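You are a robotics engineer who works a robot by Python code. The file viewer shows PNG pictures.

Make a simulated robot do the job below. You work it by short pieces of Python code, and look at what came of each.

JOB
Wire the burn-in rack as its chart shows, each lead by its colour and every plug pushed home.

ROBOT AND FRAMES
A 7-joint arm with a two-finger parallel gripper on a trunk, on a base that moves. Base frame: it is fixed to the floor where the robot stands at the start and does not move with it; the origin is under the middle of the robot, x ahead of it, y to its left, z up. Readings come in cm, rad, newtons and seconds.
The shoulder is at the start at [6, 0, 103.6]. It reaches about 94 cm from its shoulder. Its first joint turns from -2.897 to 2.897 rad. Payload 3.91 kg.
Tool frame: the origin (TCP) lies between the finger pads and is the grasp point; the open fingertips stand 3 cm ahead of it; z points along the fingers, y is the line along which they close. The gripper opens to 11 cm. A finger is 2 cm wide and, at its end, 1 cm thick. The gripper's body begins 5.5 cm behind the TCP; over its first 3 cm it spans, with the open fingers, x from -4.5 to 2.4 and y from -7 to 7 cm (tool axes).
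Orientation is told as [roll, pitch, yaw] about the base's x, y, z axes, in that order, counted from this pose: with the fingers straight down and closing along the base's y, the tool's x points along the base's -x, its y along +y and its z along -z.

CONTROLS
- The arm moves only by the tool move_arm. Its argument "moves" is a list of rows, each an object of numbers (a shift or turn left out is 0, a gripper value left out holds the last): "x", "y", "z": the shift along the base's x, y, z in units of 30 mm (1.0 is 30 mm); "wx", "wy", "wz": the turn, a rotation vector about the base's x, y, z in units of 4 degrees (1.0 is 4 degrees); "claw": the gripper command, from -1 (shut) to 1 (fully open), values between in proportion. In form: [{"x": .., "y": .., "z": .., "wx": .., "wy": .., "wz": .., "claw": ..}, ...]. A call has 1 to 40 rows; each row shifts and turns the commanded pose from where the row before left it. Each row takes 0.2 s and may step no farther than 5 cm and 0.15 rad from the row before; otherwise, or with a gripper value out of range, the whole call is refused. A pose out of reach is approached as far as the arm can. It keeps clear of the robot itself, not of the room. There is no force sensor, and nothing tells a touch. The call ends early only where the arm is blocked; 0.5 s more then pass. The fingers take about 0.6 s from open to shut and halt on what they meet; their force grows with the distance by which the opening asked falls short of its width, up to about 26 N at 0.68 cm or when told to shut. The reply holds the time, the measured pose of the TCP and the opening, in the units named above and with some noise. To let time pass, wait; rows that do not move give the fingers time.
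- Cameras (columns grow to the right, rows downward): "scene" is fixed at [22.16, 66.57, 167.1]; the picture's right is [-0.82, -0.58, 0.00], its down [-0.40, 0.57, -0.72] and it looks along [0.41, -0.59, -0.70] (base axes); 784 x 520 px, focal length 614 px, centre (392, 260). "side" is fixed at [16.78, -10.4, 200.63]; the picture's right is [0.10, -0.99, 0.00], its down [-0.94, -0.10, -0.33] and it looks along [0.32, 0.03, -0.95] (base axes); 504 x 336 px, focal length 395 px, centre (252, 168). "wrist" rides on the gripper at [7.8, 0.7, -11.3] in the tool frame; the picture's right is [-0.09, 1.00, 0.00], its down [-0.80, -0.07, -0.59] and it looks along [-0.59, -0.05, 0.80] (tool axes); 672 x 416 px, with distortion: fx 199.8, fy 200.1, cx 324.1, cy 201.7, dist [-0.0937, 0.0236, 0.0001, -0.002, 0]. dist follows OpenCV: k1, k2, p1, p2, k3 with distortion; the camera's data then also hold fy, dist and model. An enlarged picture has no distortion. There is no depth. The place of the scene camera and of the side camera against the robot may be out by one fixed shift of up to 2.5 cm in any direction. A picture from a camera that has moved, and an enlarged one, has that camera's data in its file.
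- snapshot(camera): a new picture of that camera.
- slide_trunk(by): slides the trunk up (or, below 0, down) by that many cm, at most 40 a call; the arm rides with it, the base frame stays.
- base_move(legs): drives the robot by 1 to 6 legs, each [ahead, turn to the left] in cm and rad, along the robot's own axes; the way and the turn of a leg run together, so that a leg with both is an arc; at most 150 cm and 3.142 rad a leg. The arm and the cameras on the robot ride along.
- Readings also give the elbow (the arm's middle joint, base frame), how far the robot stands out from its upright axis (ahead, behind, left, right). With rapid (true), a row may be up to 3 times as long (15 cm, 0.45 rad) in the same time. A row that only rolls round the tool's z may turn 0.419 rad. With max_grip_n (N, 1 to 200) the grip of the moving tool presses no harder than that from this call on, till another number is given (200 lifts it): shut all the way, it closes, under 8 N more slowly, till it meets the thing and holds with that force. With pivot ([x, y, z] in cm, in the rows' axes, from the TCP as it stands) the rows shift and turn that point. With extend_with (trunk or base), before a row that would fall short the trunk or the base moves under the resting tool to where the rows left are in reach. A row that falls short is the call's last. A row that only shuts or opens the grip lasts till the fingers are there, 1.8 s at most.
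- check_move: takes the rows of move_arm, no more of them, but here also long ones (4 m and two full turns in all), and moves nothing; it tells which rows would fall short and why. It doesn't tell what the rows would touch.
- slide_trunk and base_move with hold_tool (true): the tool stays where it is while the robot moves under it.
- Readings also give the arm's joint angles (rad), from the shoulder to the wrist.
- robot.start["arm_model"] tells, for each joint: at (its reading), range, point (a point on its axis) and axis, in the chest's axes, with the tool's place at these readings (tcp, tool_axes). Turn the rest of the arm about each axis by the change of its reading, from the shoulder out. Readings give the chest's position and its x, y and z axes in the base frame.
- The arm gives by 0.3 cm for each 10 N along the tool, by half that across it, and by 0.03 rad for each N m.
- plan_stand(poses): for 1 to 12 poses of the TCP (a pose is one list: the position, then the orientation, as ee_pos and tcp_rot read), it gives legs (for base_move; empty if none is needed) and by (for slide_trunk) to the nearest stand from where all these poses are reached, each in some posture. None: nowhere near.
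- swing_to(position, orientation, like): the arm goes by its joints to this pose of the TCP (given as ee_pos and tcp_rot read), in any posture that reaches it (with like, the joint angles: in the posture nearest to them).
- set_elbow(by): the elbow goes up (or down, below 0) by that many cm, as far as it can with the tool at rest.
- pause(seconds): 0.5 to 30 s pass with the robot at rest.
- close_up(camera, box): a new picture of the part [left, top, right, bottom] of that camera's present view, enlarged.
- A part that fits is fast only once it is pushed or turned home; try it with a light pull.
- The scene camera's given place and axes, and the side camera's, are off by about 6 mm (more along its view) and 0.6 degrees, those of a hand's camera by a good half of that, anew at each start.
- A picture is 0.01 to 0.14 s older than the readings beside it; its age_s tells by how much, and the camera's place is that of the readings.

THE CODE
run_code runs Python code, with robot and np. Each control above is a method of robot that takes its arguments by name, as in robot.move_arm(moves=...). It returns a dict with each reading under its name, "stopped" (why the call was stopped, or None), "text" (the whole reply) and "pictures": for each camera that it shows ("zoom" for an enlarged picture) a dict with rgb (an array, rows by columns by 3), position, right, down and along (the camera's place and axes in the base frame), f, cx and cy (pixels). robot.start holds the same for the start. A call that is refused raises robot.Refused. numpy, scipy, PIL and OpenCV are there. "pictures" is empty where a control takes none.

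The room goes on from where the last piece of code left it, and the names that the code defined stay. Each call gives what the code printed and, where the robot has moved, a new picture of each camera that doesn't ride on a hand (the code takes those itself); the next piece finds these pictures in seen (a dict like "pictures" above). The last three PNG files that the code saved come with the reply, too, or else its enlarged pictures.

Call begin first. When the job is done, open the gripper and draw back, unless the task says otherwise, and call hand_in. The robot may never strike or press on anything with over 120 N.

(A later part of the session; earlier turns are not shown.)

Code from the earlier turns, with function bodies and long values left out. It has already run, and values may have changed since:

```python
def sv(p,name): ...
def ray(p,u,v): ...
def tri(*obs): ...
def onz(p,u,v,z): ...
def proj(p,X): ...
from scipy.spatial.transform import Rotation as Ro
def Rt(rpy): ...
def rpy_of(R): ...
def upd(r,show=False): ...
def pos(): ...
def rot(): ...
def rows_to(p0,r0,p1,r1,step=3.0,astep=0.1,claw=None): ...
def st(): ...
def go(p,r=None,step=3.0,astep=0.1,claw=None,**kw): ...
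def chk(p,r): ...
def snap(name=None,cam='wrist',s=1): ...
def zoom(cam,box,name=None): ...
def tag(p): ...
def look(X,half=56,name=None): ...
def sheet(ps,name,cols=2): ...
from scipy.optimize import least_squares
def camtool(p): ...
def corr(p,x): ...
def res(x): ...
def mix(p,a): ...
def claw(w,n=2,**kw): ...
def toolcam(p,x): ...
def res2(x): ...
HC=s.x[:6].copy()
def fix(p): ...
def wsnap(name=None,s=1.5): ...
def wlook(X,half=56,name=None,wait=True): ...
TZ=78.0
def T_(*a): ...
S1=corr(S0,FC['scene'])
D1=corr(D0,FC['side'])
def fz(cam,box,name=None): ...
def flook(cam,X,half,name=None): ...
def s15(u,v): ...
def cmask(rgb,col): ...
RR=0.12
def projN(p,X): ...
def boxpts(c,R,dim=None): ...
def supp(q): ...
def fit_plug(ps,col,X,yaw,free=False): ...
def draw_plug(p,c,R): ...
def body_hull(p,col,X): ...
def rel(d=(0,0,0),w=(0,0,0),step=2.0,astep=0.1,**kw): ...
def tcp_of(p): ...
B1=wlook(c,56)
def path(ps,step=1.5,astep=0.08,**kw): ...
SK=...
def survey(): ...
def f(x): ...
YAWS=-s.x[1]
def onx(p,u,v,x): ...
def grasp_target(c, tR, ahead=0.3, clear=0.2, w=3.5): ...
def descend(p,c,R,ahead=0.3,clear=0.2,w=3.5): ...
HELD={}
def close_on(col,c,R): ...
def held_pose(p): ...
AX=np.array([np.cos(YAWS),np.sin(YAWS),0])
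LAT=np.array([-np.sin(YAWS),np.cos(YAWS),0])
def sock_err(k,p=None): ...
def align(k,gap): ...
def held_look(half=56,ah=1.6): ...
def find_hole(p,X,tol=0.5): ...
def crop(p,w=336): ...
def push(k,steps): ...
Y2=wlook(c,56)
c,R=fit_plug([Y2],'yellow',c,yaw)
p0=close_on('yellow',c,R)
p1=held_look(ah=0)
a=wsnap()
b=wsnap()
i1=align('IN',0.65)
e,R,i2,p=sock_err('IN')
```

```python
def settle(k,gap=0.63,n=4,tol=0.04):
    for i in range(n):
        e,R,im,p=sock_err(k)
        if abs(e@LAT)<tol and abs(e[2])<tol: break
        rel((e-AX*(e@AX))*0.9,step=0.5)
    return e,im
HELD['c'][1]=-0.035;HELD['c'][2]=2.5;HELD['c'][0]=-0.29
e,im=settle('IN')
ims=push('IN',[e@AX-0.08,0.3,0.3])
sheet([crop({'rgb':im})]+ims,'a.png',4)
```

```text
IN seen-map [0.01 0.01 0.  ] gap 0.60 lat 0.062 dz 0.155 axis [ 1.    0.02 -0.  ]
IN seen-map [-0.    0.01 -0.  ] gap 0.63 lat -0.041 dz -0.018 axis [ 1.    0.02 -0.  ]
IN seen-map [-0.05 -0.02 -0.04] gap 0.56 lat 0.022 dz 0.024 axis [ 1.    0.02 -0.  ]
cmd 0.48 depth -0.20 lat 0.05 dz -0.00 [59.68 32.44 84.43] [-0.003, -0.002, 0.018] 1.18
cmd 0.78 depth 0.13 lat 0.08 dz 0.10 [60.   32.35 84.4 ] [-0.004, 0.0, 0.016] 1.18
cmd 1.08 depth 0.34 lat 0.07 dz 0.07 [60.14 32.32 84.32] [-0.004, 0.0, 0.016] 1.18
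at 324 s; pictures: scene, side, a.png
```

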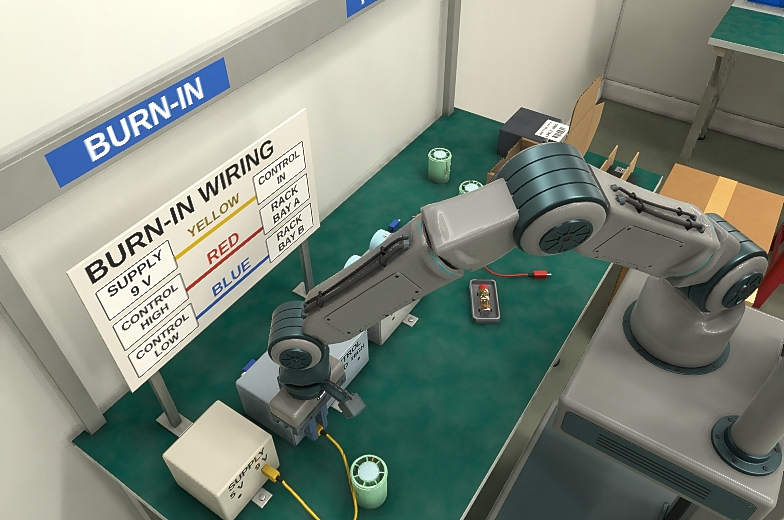

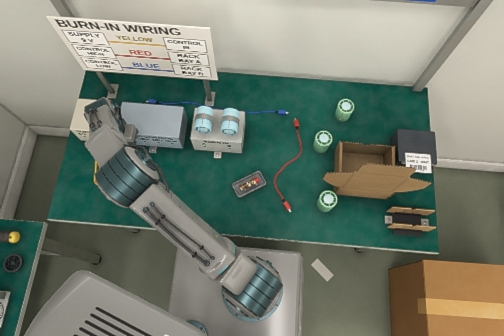

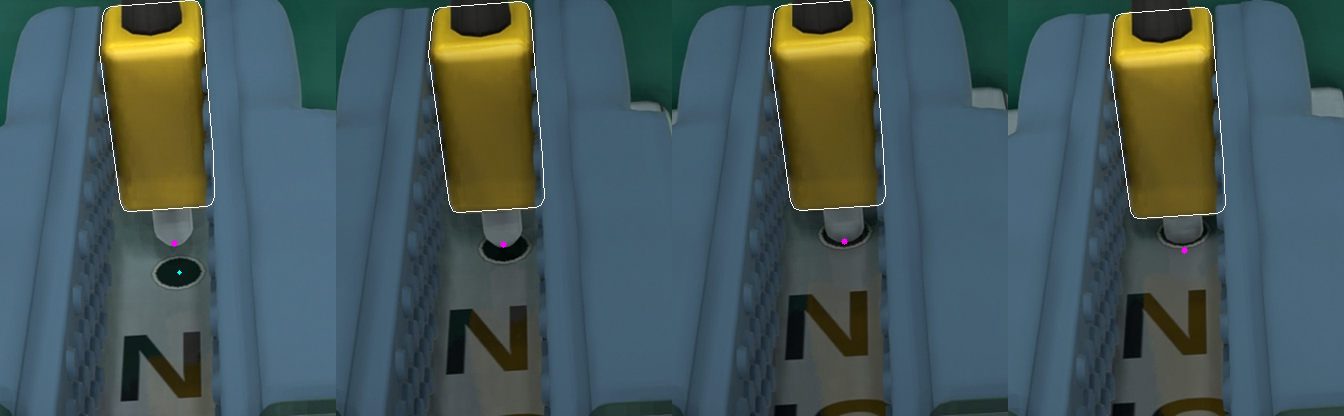

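```python
ims=push('IN',[0.3,0.3,0.25,0.2])
sheet(ims,'a.png',4)
```

```text
cmd 0.30 depth 0.38 lat 0.07 dz 0.11 [60.24 32.47 84.43] [-0.004, 0.005, 0.019] 1.18
cmd 0.60 depth 0.57 lat 0.07 dz 0.01 [60.46 32.39 84.46] [-0.003, 0.008, 0.018] 1.18
cmd 0.85 depth 0.96 lat 0.08 dz 0.07 [60.76 32.41 84.39] [-0.002, 0.006, 0.019] 1.18
cmd 1.05 depth 1.00 lat 0.08 dz 0.07 [60.8  32.41 84.39] [-0.003, 0.005, 0.018] 1.18
at 328 s; pictures: scene, side, a.png
```

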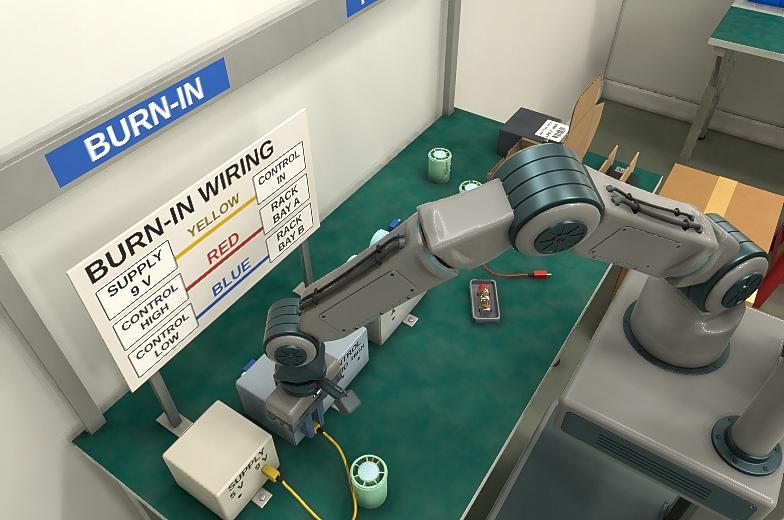

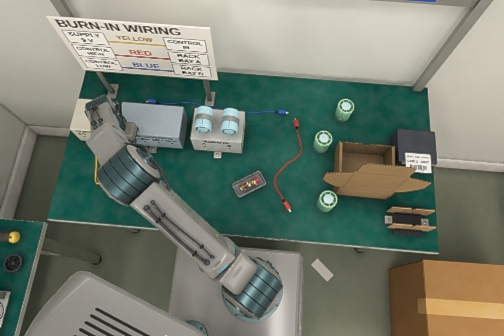

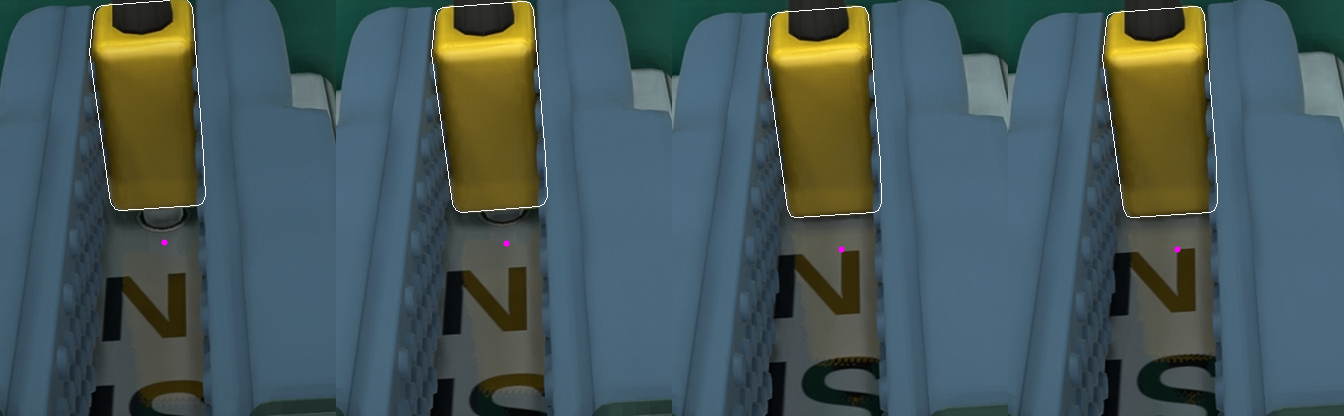

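```python
ims=push('IN',[0.15,-0.72,0.62,-0.4])
claw(3,3)
rel([0,0,5],step=1);go(pos()+[8,0,4],[0,0,0.02],step=2)
pa=wlook(SK['IN']+[-1.5,0,0],50)
claw(3.5,2)
path([[60,25,102,0],[64,-12,102,0,-0.1,0.2],[73,-21,92,0,-0.25,0.27]],step=3)
X=np.array([75.3,-20.7,78.6]);Y1=wlook(X,56);c,R=fit_plug([Y1],'red',X,0.27)
yaw=np.arctan2(R[1,0],R[0,0]);g=grasp_target(c,Rt([0,-0.25,yaw]))
go(g+[0,0,2.7],[0,-0.25,yaw],step=1.5)
Y2=wlook(c,56);c,R=fit_plug([Y2],'red',c,yaw);fit_plug([Y1,Y2],'red',c,yaw,True)
sheet([pa,draw_plug(Y2,c,R)],'a.png');st()
```

```text
cmd 0.15 depth 0.96 lat 0.07 dz 0.07 [60.8  32.41 84.4 ] [-0.003, 0.007, 0.018] 1.18
cmd -0.57 depth 1.00 lat 0.04 dz 0.05 [60.78 32.4  84.37] [0.001, -0.003, 0.017] 1.18
cmd 0.05 depth 1.02 lat 0.10 dz -0.02 [60.88 32.33 84.44] [-0.006, 0.008, 0.019] 1.18
cmd -0.35 depth 1.02 lat 0.06 dz 0.00 [60.86 32.32 84.43] [-0.002, 0.005, 0.017] 1.18
STOPPED stopped in row 4: the arm was blocked; the commanded pose is now the measured one
time_s: 337.8
ee_pos: [61.58, 32.51, 89.32]
tcp_rot: [-0.025, 0.088, 0.018]
gripper_width: 2.88
joint angles: [-0.962, 0.86, -0.309, 1.319, 0.312, 1.091, 0.597]
elbow: [38.56, 13.07, 125.51]
joints allow a turn about the tool's z of: [2.793, -4.363]
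trunk travel left (down, up): [-47.9, 13.1]
robot x, y, heading: [14.86, -12.49, 0.031]
stands out: [55.8, 25.5, 49.2, 25.8]
chest position: [14.61, -12.11, 103.54]
chest axes: [[0.9995, 0.0307, 0.0002], [-0.0307, 0.9995, -0.0002], [-0.0002, 0.0002, 1.0]]
stopped in row 4: the arm was blocked; the commanded pose is now the measured one
t 344.3 pos [73.05, -21.07, 91.81] rot [-0.003, -0.245, 0.273] w 3.49 q [-0.056, 0.543, -0.386, 1.876, 0.564, 0.609, -0.941] elb [43.23, -11.34, 134.23] base [14.83, -12.49, 0.032] chest [14.58, -12.24, 103.44]
plug [ 75.64 -21.22  78.6 ] rpy [0.   0.   0.27] rms 0.76
plug [ 75.63 -21.17  78.6 ] rpy [0.   0.   0.27] rms 2.26
plug [ 75.85 -21.15  78.24] rpy [0.   0.   0.28] rms 2.05
t 346.9 pos [74.62, -21.62, 84.03] rot [0.003, -0.251, 0.272] w 3.49 q [0.052, 0.707, -0.262, 1.84, 0.661, 0.471, -1.045] elb [48.02, -13.54, 130.04] base [14.83, -12.49, 0.032] chest [14.62, -12.26, 103.44]
at 347 s; pictures: scene, side, a.png
```

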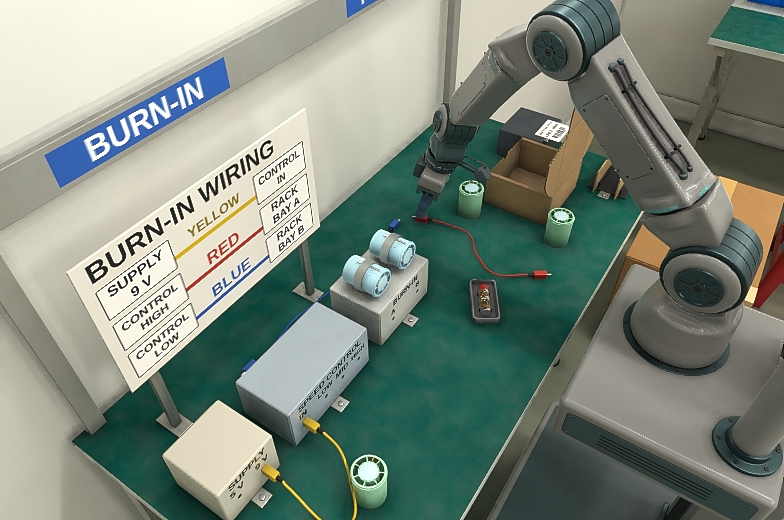

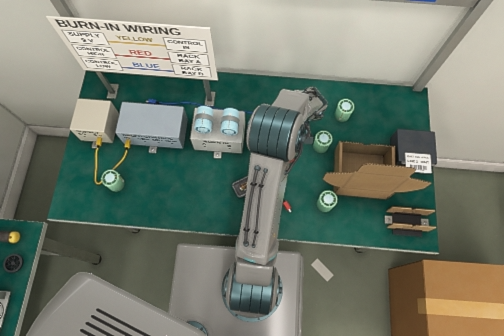

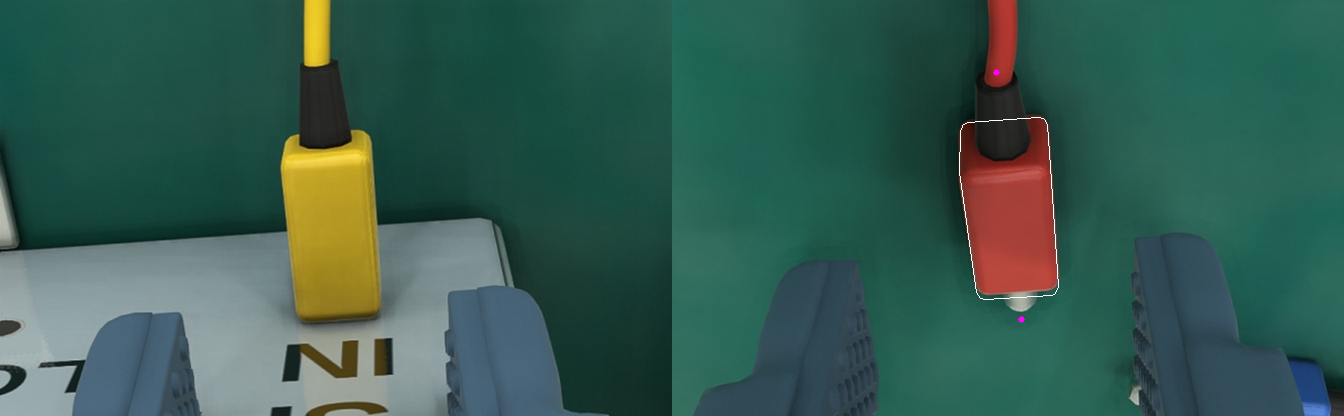

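```python
c2,R2=fit_plug([Y1,Y2],'red',c,yaw,'all');c3,R3=fit_plug([Y2],'red',c,yaw,'all')
sheet([draw_plug(Y1,c2,R2),draw_plug(Y2,c2,R2),flook('scene',c,65)['rgb'][60:476,:672],flook('scene',[60,36,82],65)['rgb'][60:476,:672]],'a.png')
```

```text
plug [ 75.64 -21.19  78.58] rpy [0.01 0.15 0.27] rms 1.18
plug [ 75.54 -21.19  78.69] rpy [0.   0.18 0.27] rms 0.67
at 347 s; pictures: a.png
```

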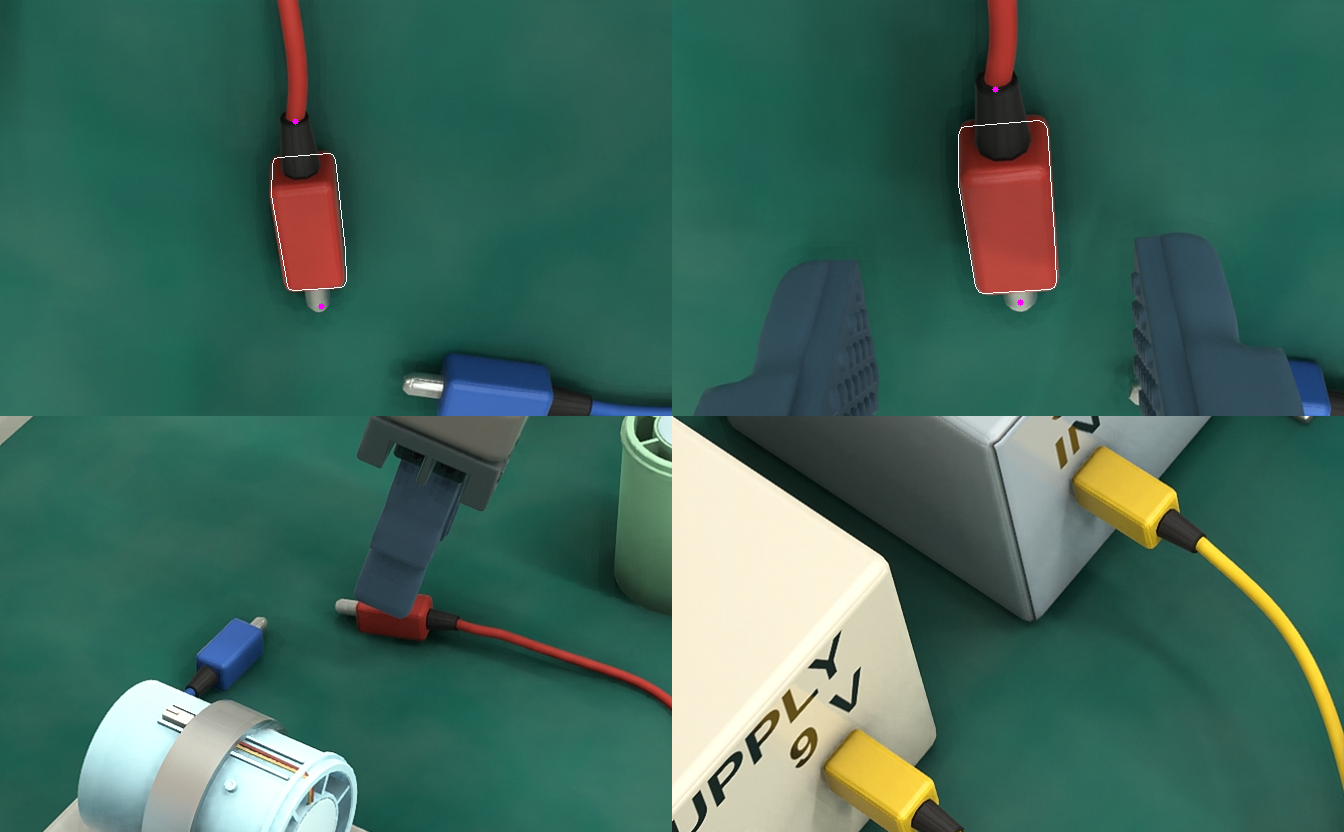

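```python
def fit6(ps,col,c,R,extra=None,zprior=True):
    hs=[supp(body_hull(p,col,c))+0.3 for p in ps];e0=Ro.from_matrix(R).as_euler('xyz')
    def f(x):
        Rr=Ro.from_euler('xyz',x[3:6]).as_matrix();P_=boxpts(x[:3],Rr);e=[]
        for i,(p,h) in enumerate(zip(ps,hs)):
            o=x[6+2*i:8+2*i];e+=list((supp(projN(p,P_)+o)-h)*0.5);e+=list(o/3.0)
        if zprior: e.append((P_[:,2].min()-TZ)/0.03)
        return np.array(e)
    s=least_squares(f,np.r_[c,e0,np.zeros(2*len(ps))]);Rr=Ro.from_euler('xyz',s.x[3:6]).as_matrix()
    print('fit6',s.x[:3],s.x[3:6].round(3).tolist(),'rms',(2*s.fun.std()).round(2));return s.x[:3],Rr
c,R=fit6([Y1,Y2],'red',c3,R3)
go([c[0]+5,c[1]-1,90],[0,0,0.27],step=2);Y3=wlook(c,56)
g=grasp_target(c,Rt([0,-0.08,0.27]));go(g+[0,0,2.7],[0,-0.08,0.27],step=1.5);Y4=wlook(c,56)
c,R=fit6([Y1,Y2,Y3,Y4],'red',c,R)
sz=flook('scene',c,65)
sheet([draw_plug(Y3,c,R),draw_plug(Y4,c,R),draw_plug(sz,c,R)[60:476,:672]],'a.png')
```

```text
fit6 [ 75.48 -21.22  78.82] [-0.008, 0.208, 0.258] rms 0.64
fit6 [ 75.55 -21.15  78.73] [-0.0, 0.171, 0.263] rms 0.97
at 351 s; pictures: scene, side, a.png
```

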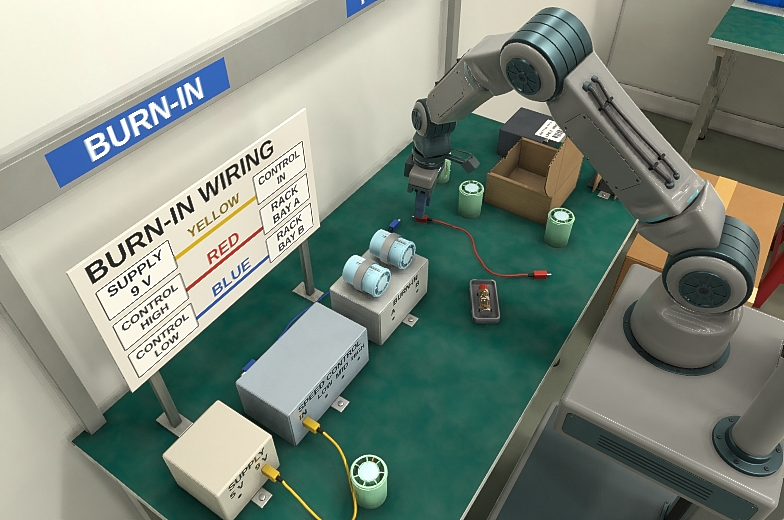

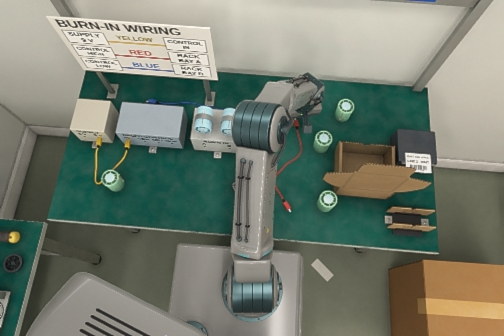

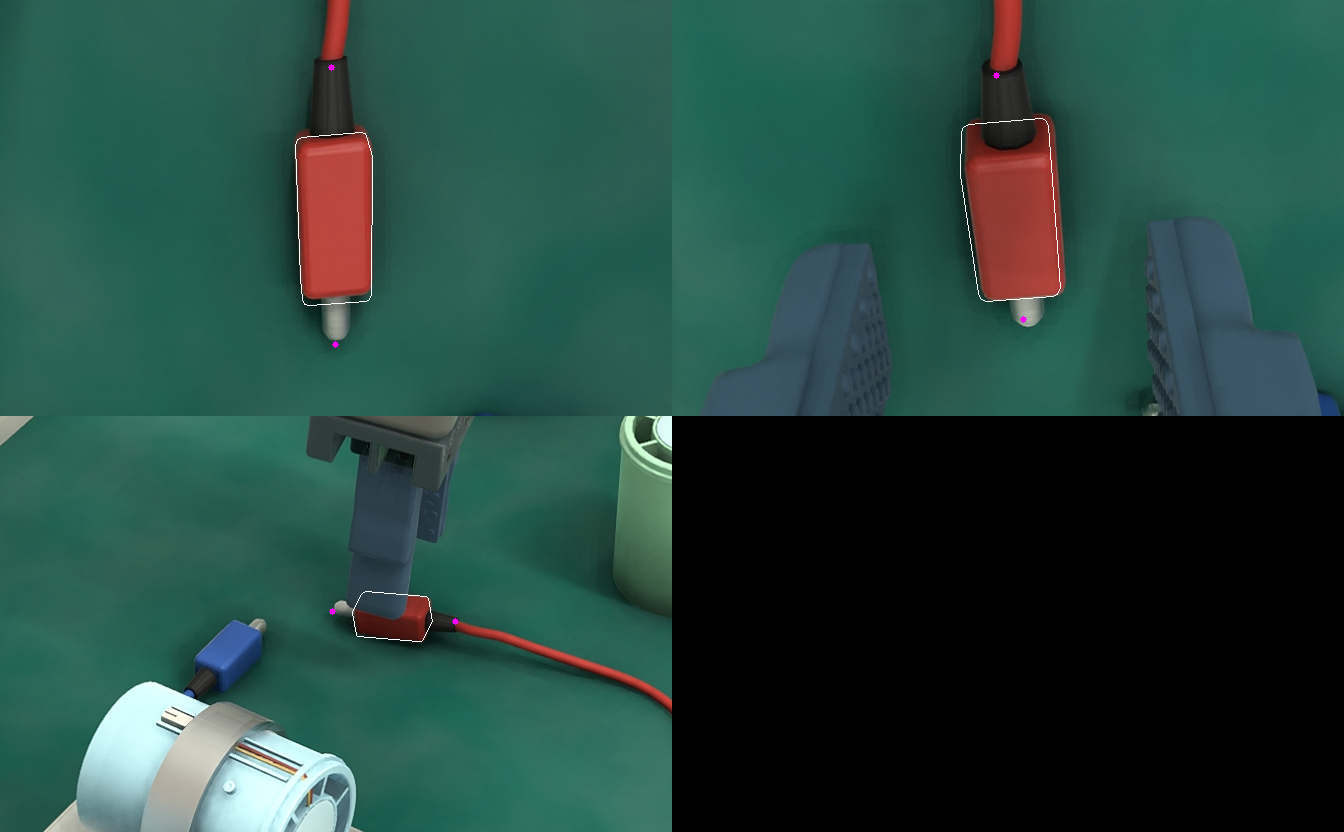

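```python
R=Ro.from_euler('xyz',[0,0.15,0.263]).as_matrix();c=np.array([75.55,-21.12,78.76])
descend(Y4,c,R,ahead=0.35,clear=0.2)
p0=wlook(c,56);c,R=fit6([p0],'red',c,R);tp,tR=tcp_of(p0);ct=tR.T@(c-tp);at=tR.T@R[:,0];print(ct,at)
claw(0,4);st();ct[1]=-0.03;at[1]=0;at/=np.linalg.norm(at);HELD.update(c=ct,a=at,col='red')
rel([-0.5,0,3],step=1)
p1=held_look(ah=0);sz=flook('scene',pos()+[0,0,-2],65)
sheet([p0,draw_plug(p1,*held_pose(p1)),draw_plug(sz,*held_pose(p1))[60:476,:672],p1],'a.png')
```

```text
d [-0.25 -0.09 -2.77] dyaw -0.007
t 352.6 pos [75.0, -21.32, 81.4] rot [0.008, -0.078, 0.259] w 3.49 q [-0.056, 0.833, -0.382, 1.702, 0.545, 0.646, -0.866] elb [51.22, -10.36, 126.39] base [14.83, -12.49, 0.032] chest [14.64, -12.37, 103.43]
fit6 [ 75.46 -21.15  78.78] [-0.0, 0.178, 0.259] rms 0.61
[-0.24  0.09  2.61] [-0.97 -0.    0.25]
t 354.2 pos [75.03, -21.3, 81.35] rot [0.006, -0.079, 0.261] w 1.2 q [-0.056, 0.833, -0.382, 1.702, 0.545, 0.646, -0.866] elb [51.24, -10.65, 126.52] base [14.83, -12.49, 0.032] chest [14.65, -12.37, 103.43]
at 356 s; pictures: scene, side, a.png
```

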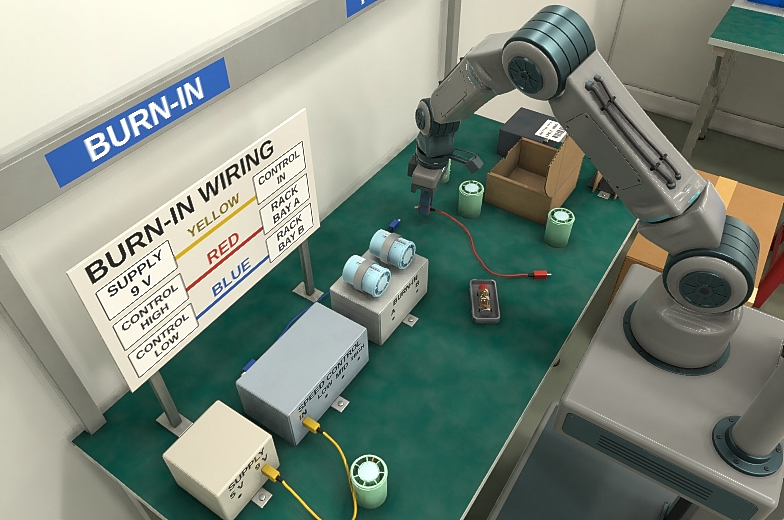

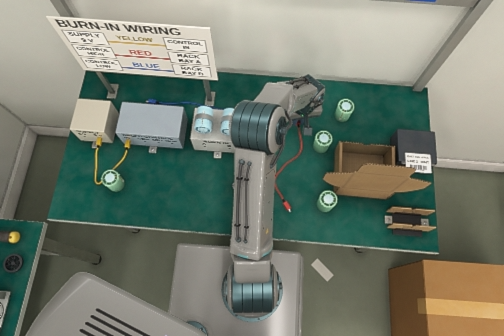

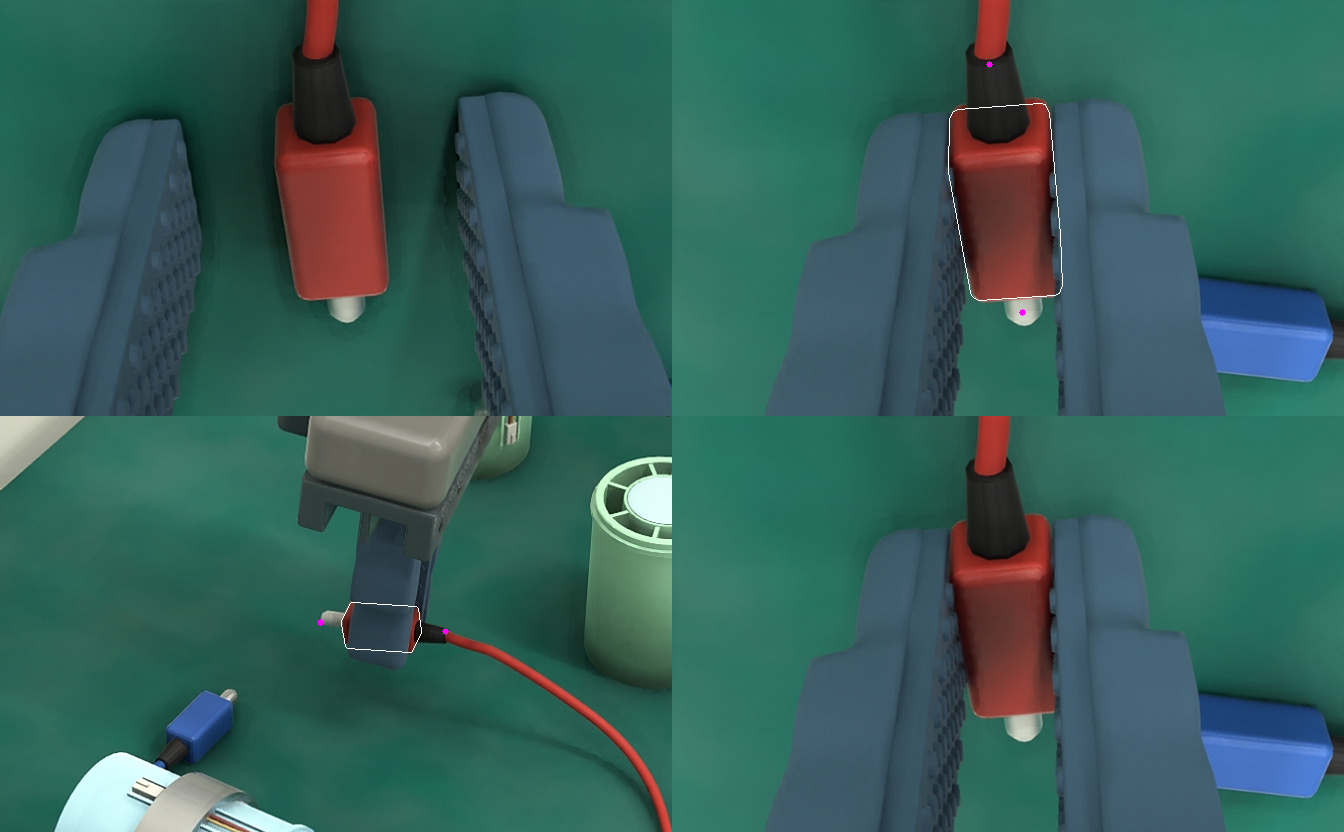

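```python
CIRC=np.c_[np.zeros(24),np.cos(np.linspace(0,2*np.pi,24)),np.sin(np.linspace(0,2*np.pi,24))]
def rows4(p,ct,pit,m):
    t=toolcam(p,HC);a=np.array([-np.cos(pit),0,np.sin(pit)]);y=np.array([0,1.,0]);R=np.c_[a,y,np.cross(a,y)]
    u=projN(t,np.array([ct+a*2,ct-a*2]));n=(u[0]-u[1]);n/=np.linalg.norm(n)
    def ext(P_,s):
        q=projN(t,P_);return q[np.argmax(s*(q@n))]@n
    body=boxpts(ct,R,np.array([m[2],.02+RR,.6]))
    pin=ct+(np.r_[CIRC*0.12+[m[0],0,0],CIRC*0.25+[m[0]-0.22,0,0]])@R.T;rl=ct+(CIRC*0.31-[m[1],0,0])@R.T
    return np.array([ext(pin,1),ext(body,1),ext(body,-1),ext(rl,-1)]),n
def fit4(p,pix,zt,m):
    def f(x):
        r,n=rows4(p,np.array([x[0],-0.03,zt]),x[1],m);return r-np.array(pix,float)@n
    s=least_squares(f,[-.3,0.1]);print('xt %.3f pitch %.3f'%tuple(s.x),s.fun);return s.x
pixB=[(342,351),(335,314),(323,110),(317,40)]
def f(x):
    r,n=rows4(B1,np.array([x[0],-0.03,2.65]),0,x[1:]);return r-np.array(pixB,float)@n
s=least_squares(f,[-.3,2.27,2.4,1.28]);print(s.x,s.fun);MOD=s.x[1:]
x=fit4(p1,[(352,325),(344,298),(328,102),(318,44)],2.66,MOD)
HELD.update(c=np.array([x[0],-0.03,2.66]),a=np.array([-np.cos(x[1]),0,np.sin(x[1])]))
sheet([draw_plug(p1,*held_pose(p1)),draw_plug(sz,*held_pose(p1))[60:476,:672]],'a.png')
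```

```text
[-0.26  2.24  2.33  1.28] [ 0.  0. -0. -0.]
xt -0.252 pitch 0.173 [-1.01  1.22  0.78 -0.93]
at 356 s; pictures: a.png
```

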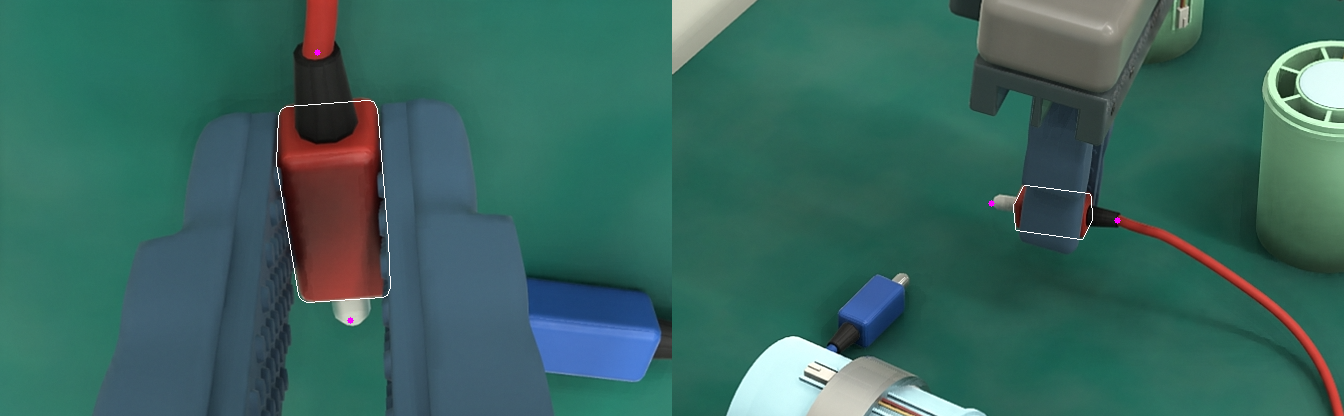

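```python
TIP=2.25
path([[71,-20,97,0,-0.1,0.15],[63,-19,110,0,-0.1,0.0],[58,-17,121,0,-0.1,0]],step=1.2)
upd(robot.pause(seconds=0.5))
a=flook('scene',[52,-18,95],150)
path([[55,0,121,0,-0.1,-0.3],[47.5,23,121,0,-0.1,-0.9]],step=1.2)
upd(robot.pause(seconds=1))
path([[47.5,23,113.5]],step=1)
upd(robot.pause(seconds=2))
b=flook('scene',[45,27,88],150);w=wsnap('b.png')
sheet([a,b],'a.png')
```

```text
t 363.6 pos [57.89, -17.05, 121.03] rot [-0.001, -0.101, 0.003] w 1.2 q [-0.517, -0.117, -0.625, 1.772, -0.063, 1.363, -0.066] elb [20.48, -14.64, 141.26] base [14.83, -12.49, 0.032] chest [14.69, -12.17, 103.31]
t 372.0 pos [47.47, 23.22, 120.99] rot [-0.005, -0.099, -0.901] w 1.2 q [-0.97, 0.159, -0.044, 1.492, -0.087, 1.524, 1.864] elb [25.96, -4.22, 140.37] base [14.83, -12.49, 0.032] chest [14.52, -12.23, 103.56]
t 375.1 pos [47.59, 23.02, 113.54] rot [-0.005, -0.099, -0.899] w 1.2 q [-0.96, 0.168, -0.038, 1.691, -0.091, 1.314, 1.88] elb [26.55, -3.68, 140.24] base [14.83, -12.49, 0.032] chest [14.54, -12.22, 103.56]
at 378 s; pictures: scene, side, b.png, a.png
```

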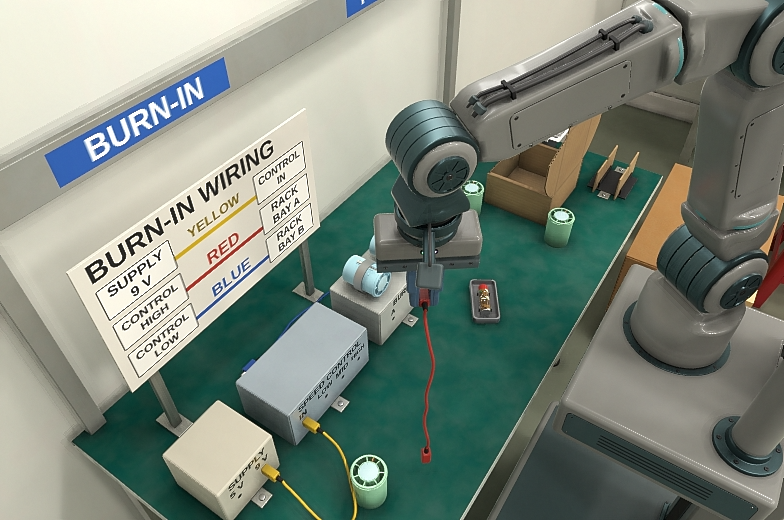

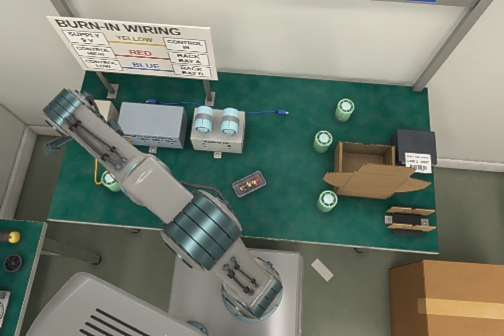

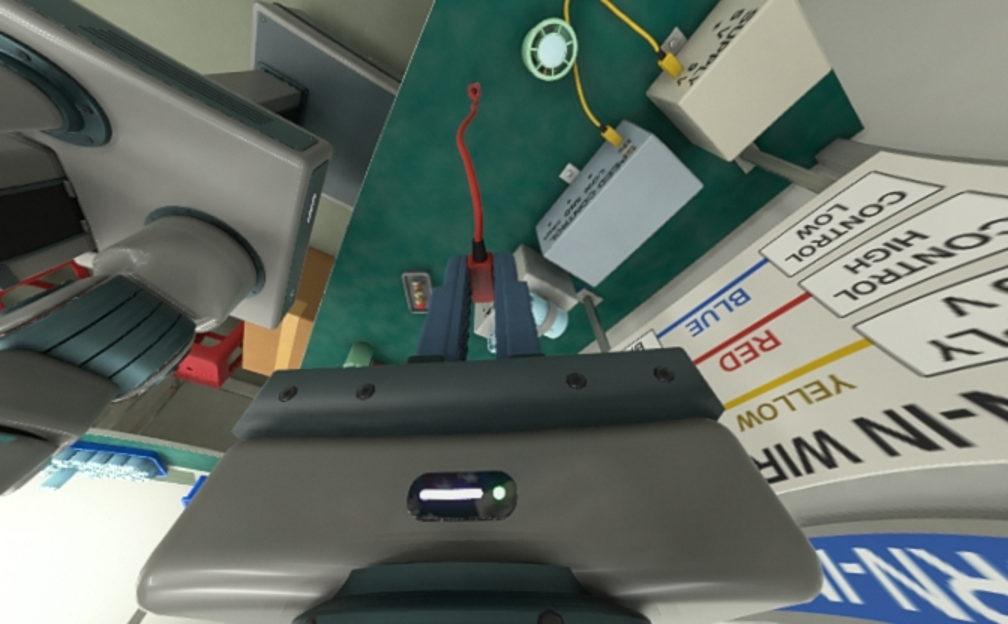

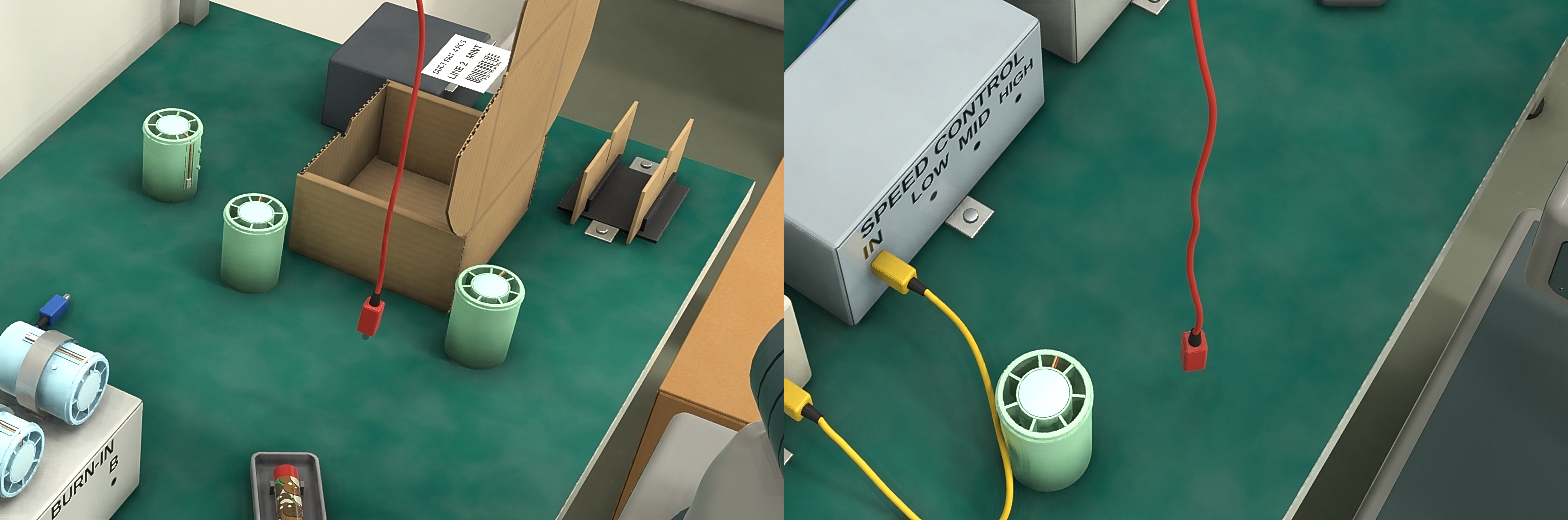

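```python
path([[48,22.3,111,0,-0.1,-0.9],[52,16.5,108.5,0,-0.1,-0.9],[55.5,11,103,0,-0.15,-0.8],[57,7.5,96,0,-0.17,-0.6],[57.5,7.2,90,0,-0.173,-0.25],[58.2,7.6,85,0,-0.173,YAWS]],step=0.9,astep=0.06)
upd(robot.pause(seconds=1))
i1=align('A',0.7);e,im=settle('A');st()
sheet([i1,im,flook('scene',[56,12,84],130)['rgb'][60:476,:672],wsnap()],'a.png')
```

```text
t 387.3 pos [57.93, 7.69, 84.89] rot [0.0, -0.169, 0.016] w 1.2 q [-0.492, 0.485, 0.0, 2.224, -0.284, 0.297, 0.775] elb [39.06, -1.43, 135.47] base [14.83, -12.49, 0.032] chest [14.53, -12.25, 103.56]
A seen-map [-0.02  0.04 -0.03] gap 1.88 lat -0.039 dz -0.443 axis [ 1.    0.01 -0.  ]
A seen-map [-0.03  0.03 -0.04] gap 0.63 lat 0.020 dz 0.014 axis [1.   0.02 0.  ]
t 390.3 pos [59.27, 7.6, 84.4] rot [0.005, -0.176, 0.02] w 1.2 q [-0.469, 0.51, 0.005, 2.196, -0.286, 0.288, 0.752] elb [40.06, -1.57, 135.03] base [14.83, -12.49, 0.032] chest [14.54, -12.24, 103.56]
at 391 s; pictures: scene, side, a.png
```

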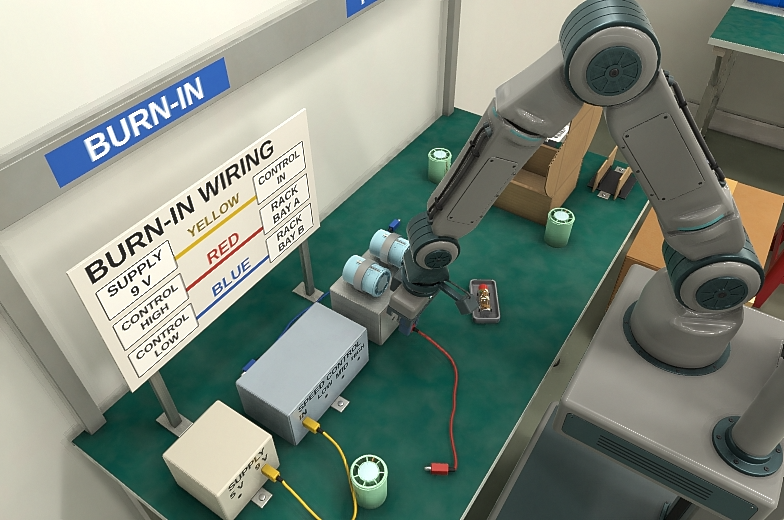

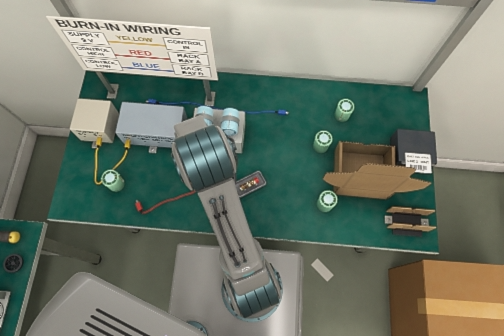

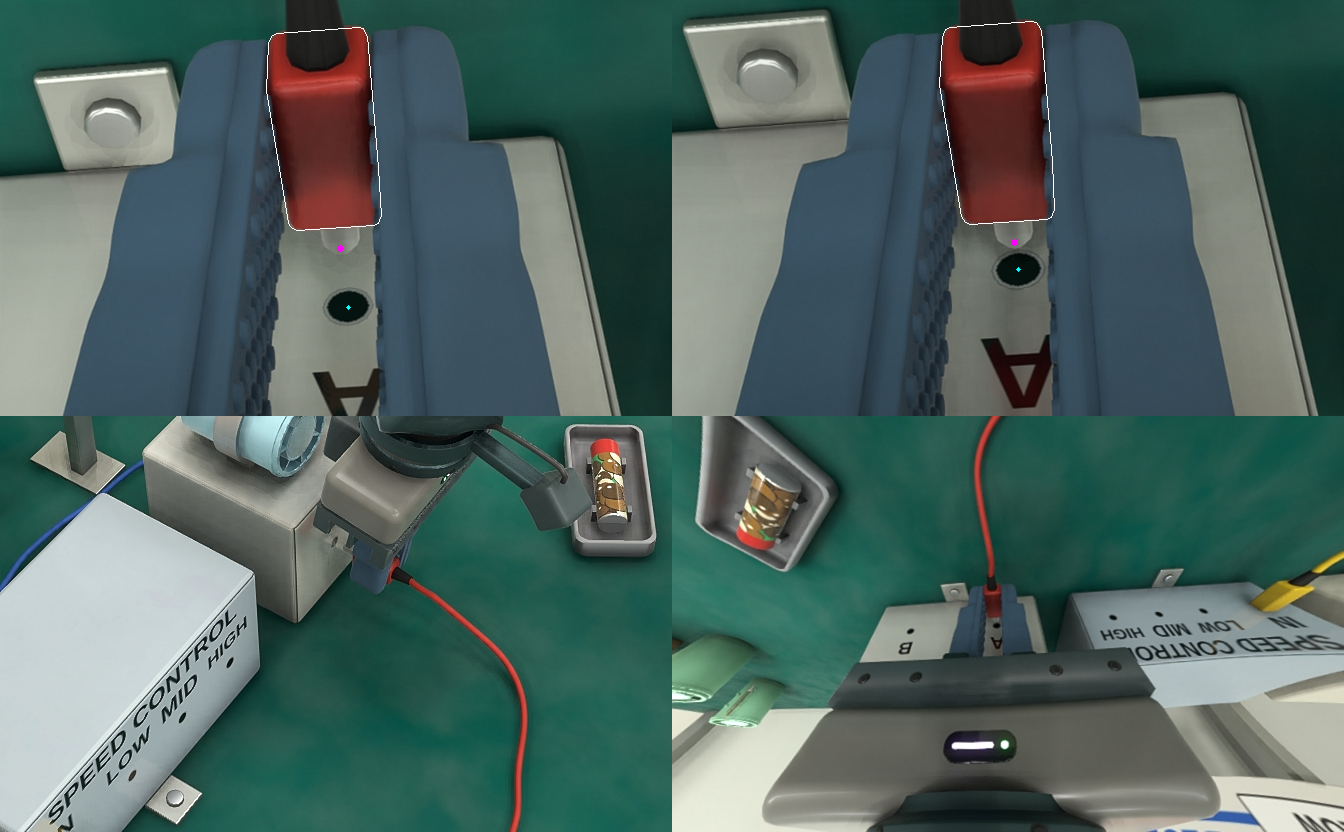

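```python
ims=push('A',[e@AX-0.08,0.3,0.3,0.25])
sheet(ims,'a.png',4)
```

```text
cmd 0.55 depth -0.16 lat -0.01 dz 0.01 [59.66  7.63 84.52] [0.005, -0.176, 0.02] 1.2
cmd 0.85 depth 0.16 lat -0.06 dz -0.03 [59.99  7.67 84.49] [0.005, -0.171, 0.022] 1.2
cmd 1.15 depth 0.36 lat 0.06 dz -0.01 [60.23  7.59 84.54] [0.006, -0.169, 0.022] 1.2
cmd 1.40 depth 0.50 lat 0.04 dz 0.07 [60.45  7.6  84.42] [0.001, -0.169, 0.025] 1.2
at 396 s; pictures: scene, side, a.png
```

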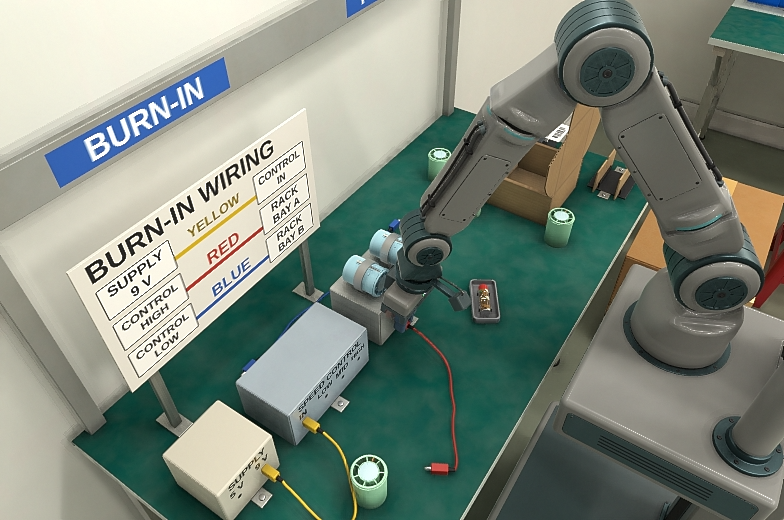

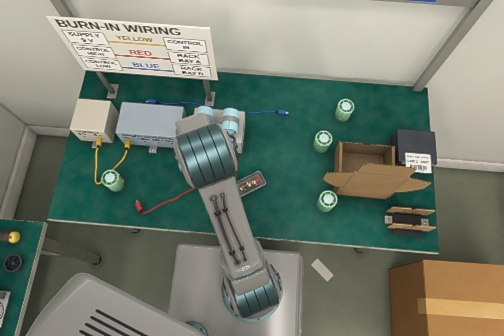

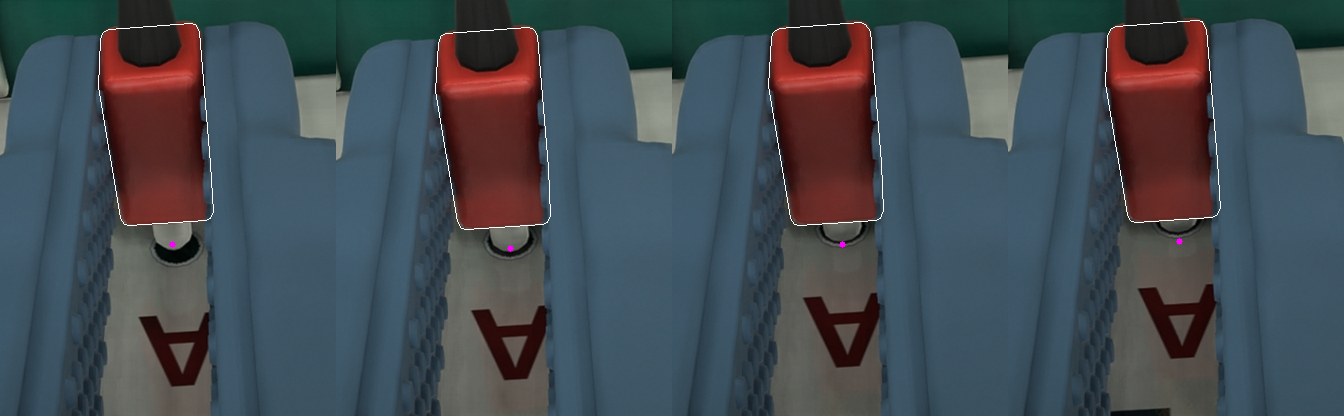

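```python
ims=push('A',[0.25,0.25,0.2,0.15])
sheet(ims,'a.png',4);sv(flook('scene',SK['A']+[0,0,4],65),'b.png')
```

```text
cmd 0.25 depth 0.51 lat -0.02 dz 0.06 [60.43  7.62 84.42] [-0.002, -0.166, 0.025] 1.2
cmd 0.50 depth 0.98 lat -0.08 dz 0.01 [60.87  7.7  84.58] [-0.002, -0.167, 0.024] 1.2
cmd 0.70 depth 0.96 lat 0.03 dz 0.07 [60.9   7.62 84.55] [-0.001, -0.165, 0.025] 1.2
cmd 0.85 depth 1.00 lat -0.02 dz 0.01 [60.91  7.62 84.56] [-0.003, -0.164, 0.025] 1.2
at 400 s; pictures: scene, side, a.png, b.png
```

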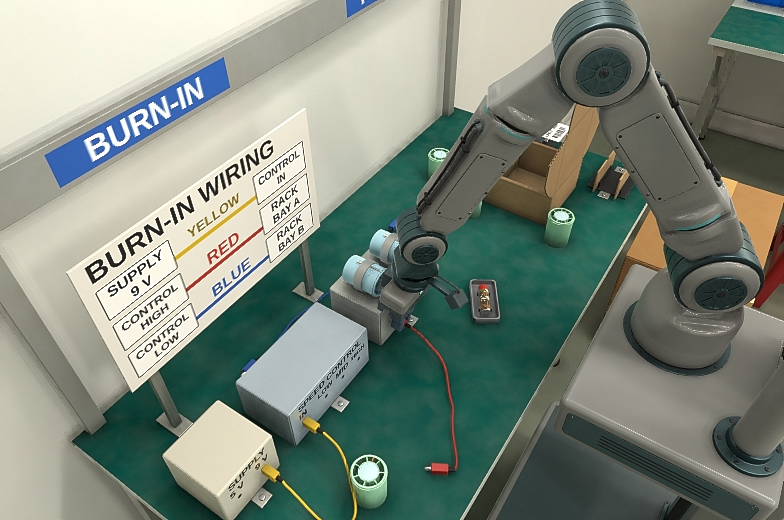

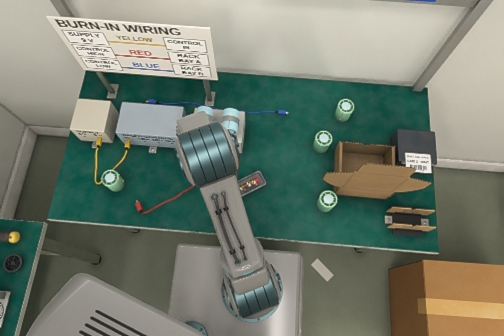

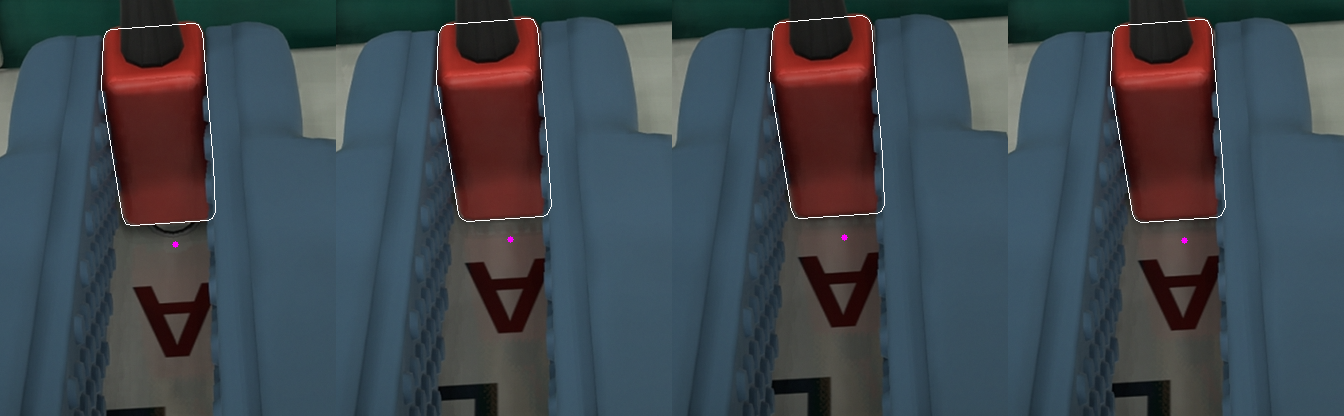

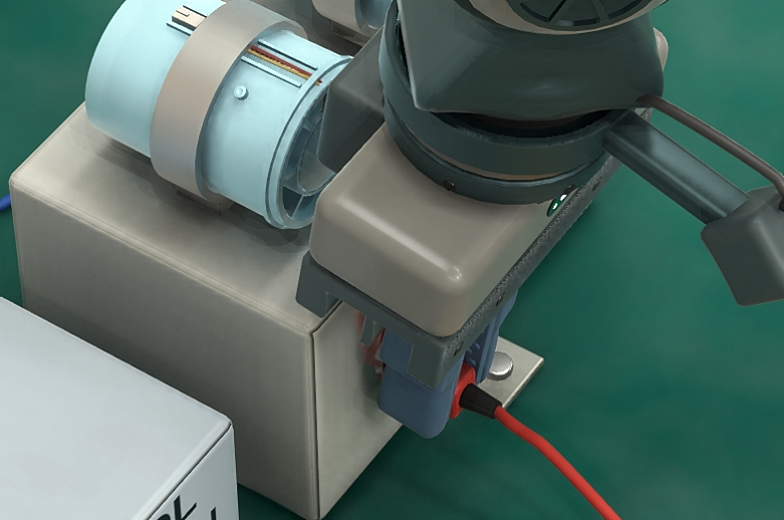

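```python
ims=push('A',[-0.72,0.62,-0.42])
claw(3,3)
o=rel([-1.5,0,9],step=1);assert not o['stopped']
claw(3.5,2)
X,e=tri((S1,440,468),(D1,139,207));print(X,e);X[2]=78.6
path([[50,18,95,0,-0.1,0.3],[X[0]+1,X[1]+1,92,0,0,0.6]],step=2.5,astep=0.12)
Y1=wlook(X,56);c,R=fit_plug([Y1],'red',X,0.6)
yaw=np.arctan2(R[1,0],R[0,0]);g=grasp_target(c,Rt([0,-0.12,yaw]))
go(g+[0,0,2.7],[0,-0.12,yaw],step=1.5)
Y2=wlook(c,56);c,R=fit_plug([Y2],'red',c,yaw);fit6([Y1,Y2],'red',c,R)
sheet([draw_plug(Y1,c,R),draw_plug(Y2,c,R)],'a.png');st()
```

```text
cmd -0.72 depth 1.01 lat 0.00 dz -0.00 [60.88  7.62 84.53] [0.0, -0.174, 0.024] 1.2
cmd -0.10 depth 1.01 lat 0.03 dz -0.04 [60.9   7.62 84.55] [-0.004, -0.166, 0.025] 1.2
cmd -0.52 depth 0.94 lat 0.03 dz -0.02 [60.89  7.62 84.54] [-0.002, -0.171, 0.024] 1.2
[41.73 25.78 78.5 ] [0.12, 0.12]
t 411.9 pos [42.87, 26.93, 92.17] rot [0.002, -0.002, 0.597] w 3.48 q [-0.738, 0.442, 0.342, 2.005, -0.218, 0.728, 0.648] elb [33.78, 2.67, 136.4] base [14.83, -12.49, 0.032] chest [14.63, -12.28, 103.44]
plug [41.82 25.72 78.6 ] rpy [0.   0.   0.54] rms 0.5
plug [41.8  25.72 78.6 ] rpy [0.   0.   0.54] rms 0.71
fit6 [41.89 25.76 78.55] [0.0, 0.006, 0.537] rms 0.82
t 414.4 pos [41.15, 25.28, 83.98] rot [0.001, -0.119, 0.544] w 3.48 q [-0.937, 0.529, 0.15, 2.182, -0.4, 0.36, 0.92] elb [32.93, 6.7, 134.48] base [14.83, -12.49, 0.032] chest [14.64, -12.26, 103.44]
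at 414 s; pictures: scene, side, a.png
```

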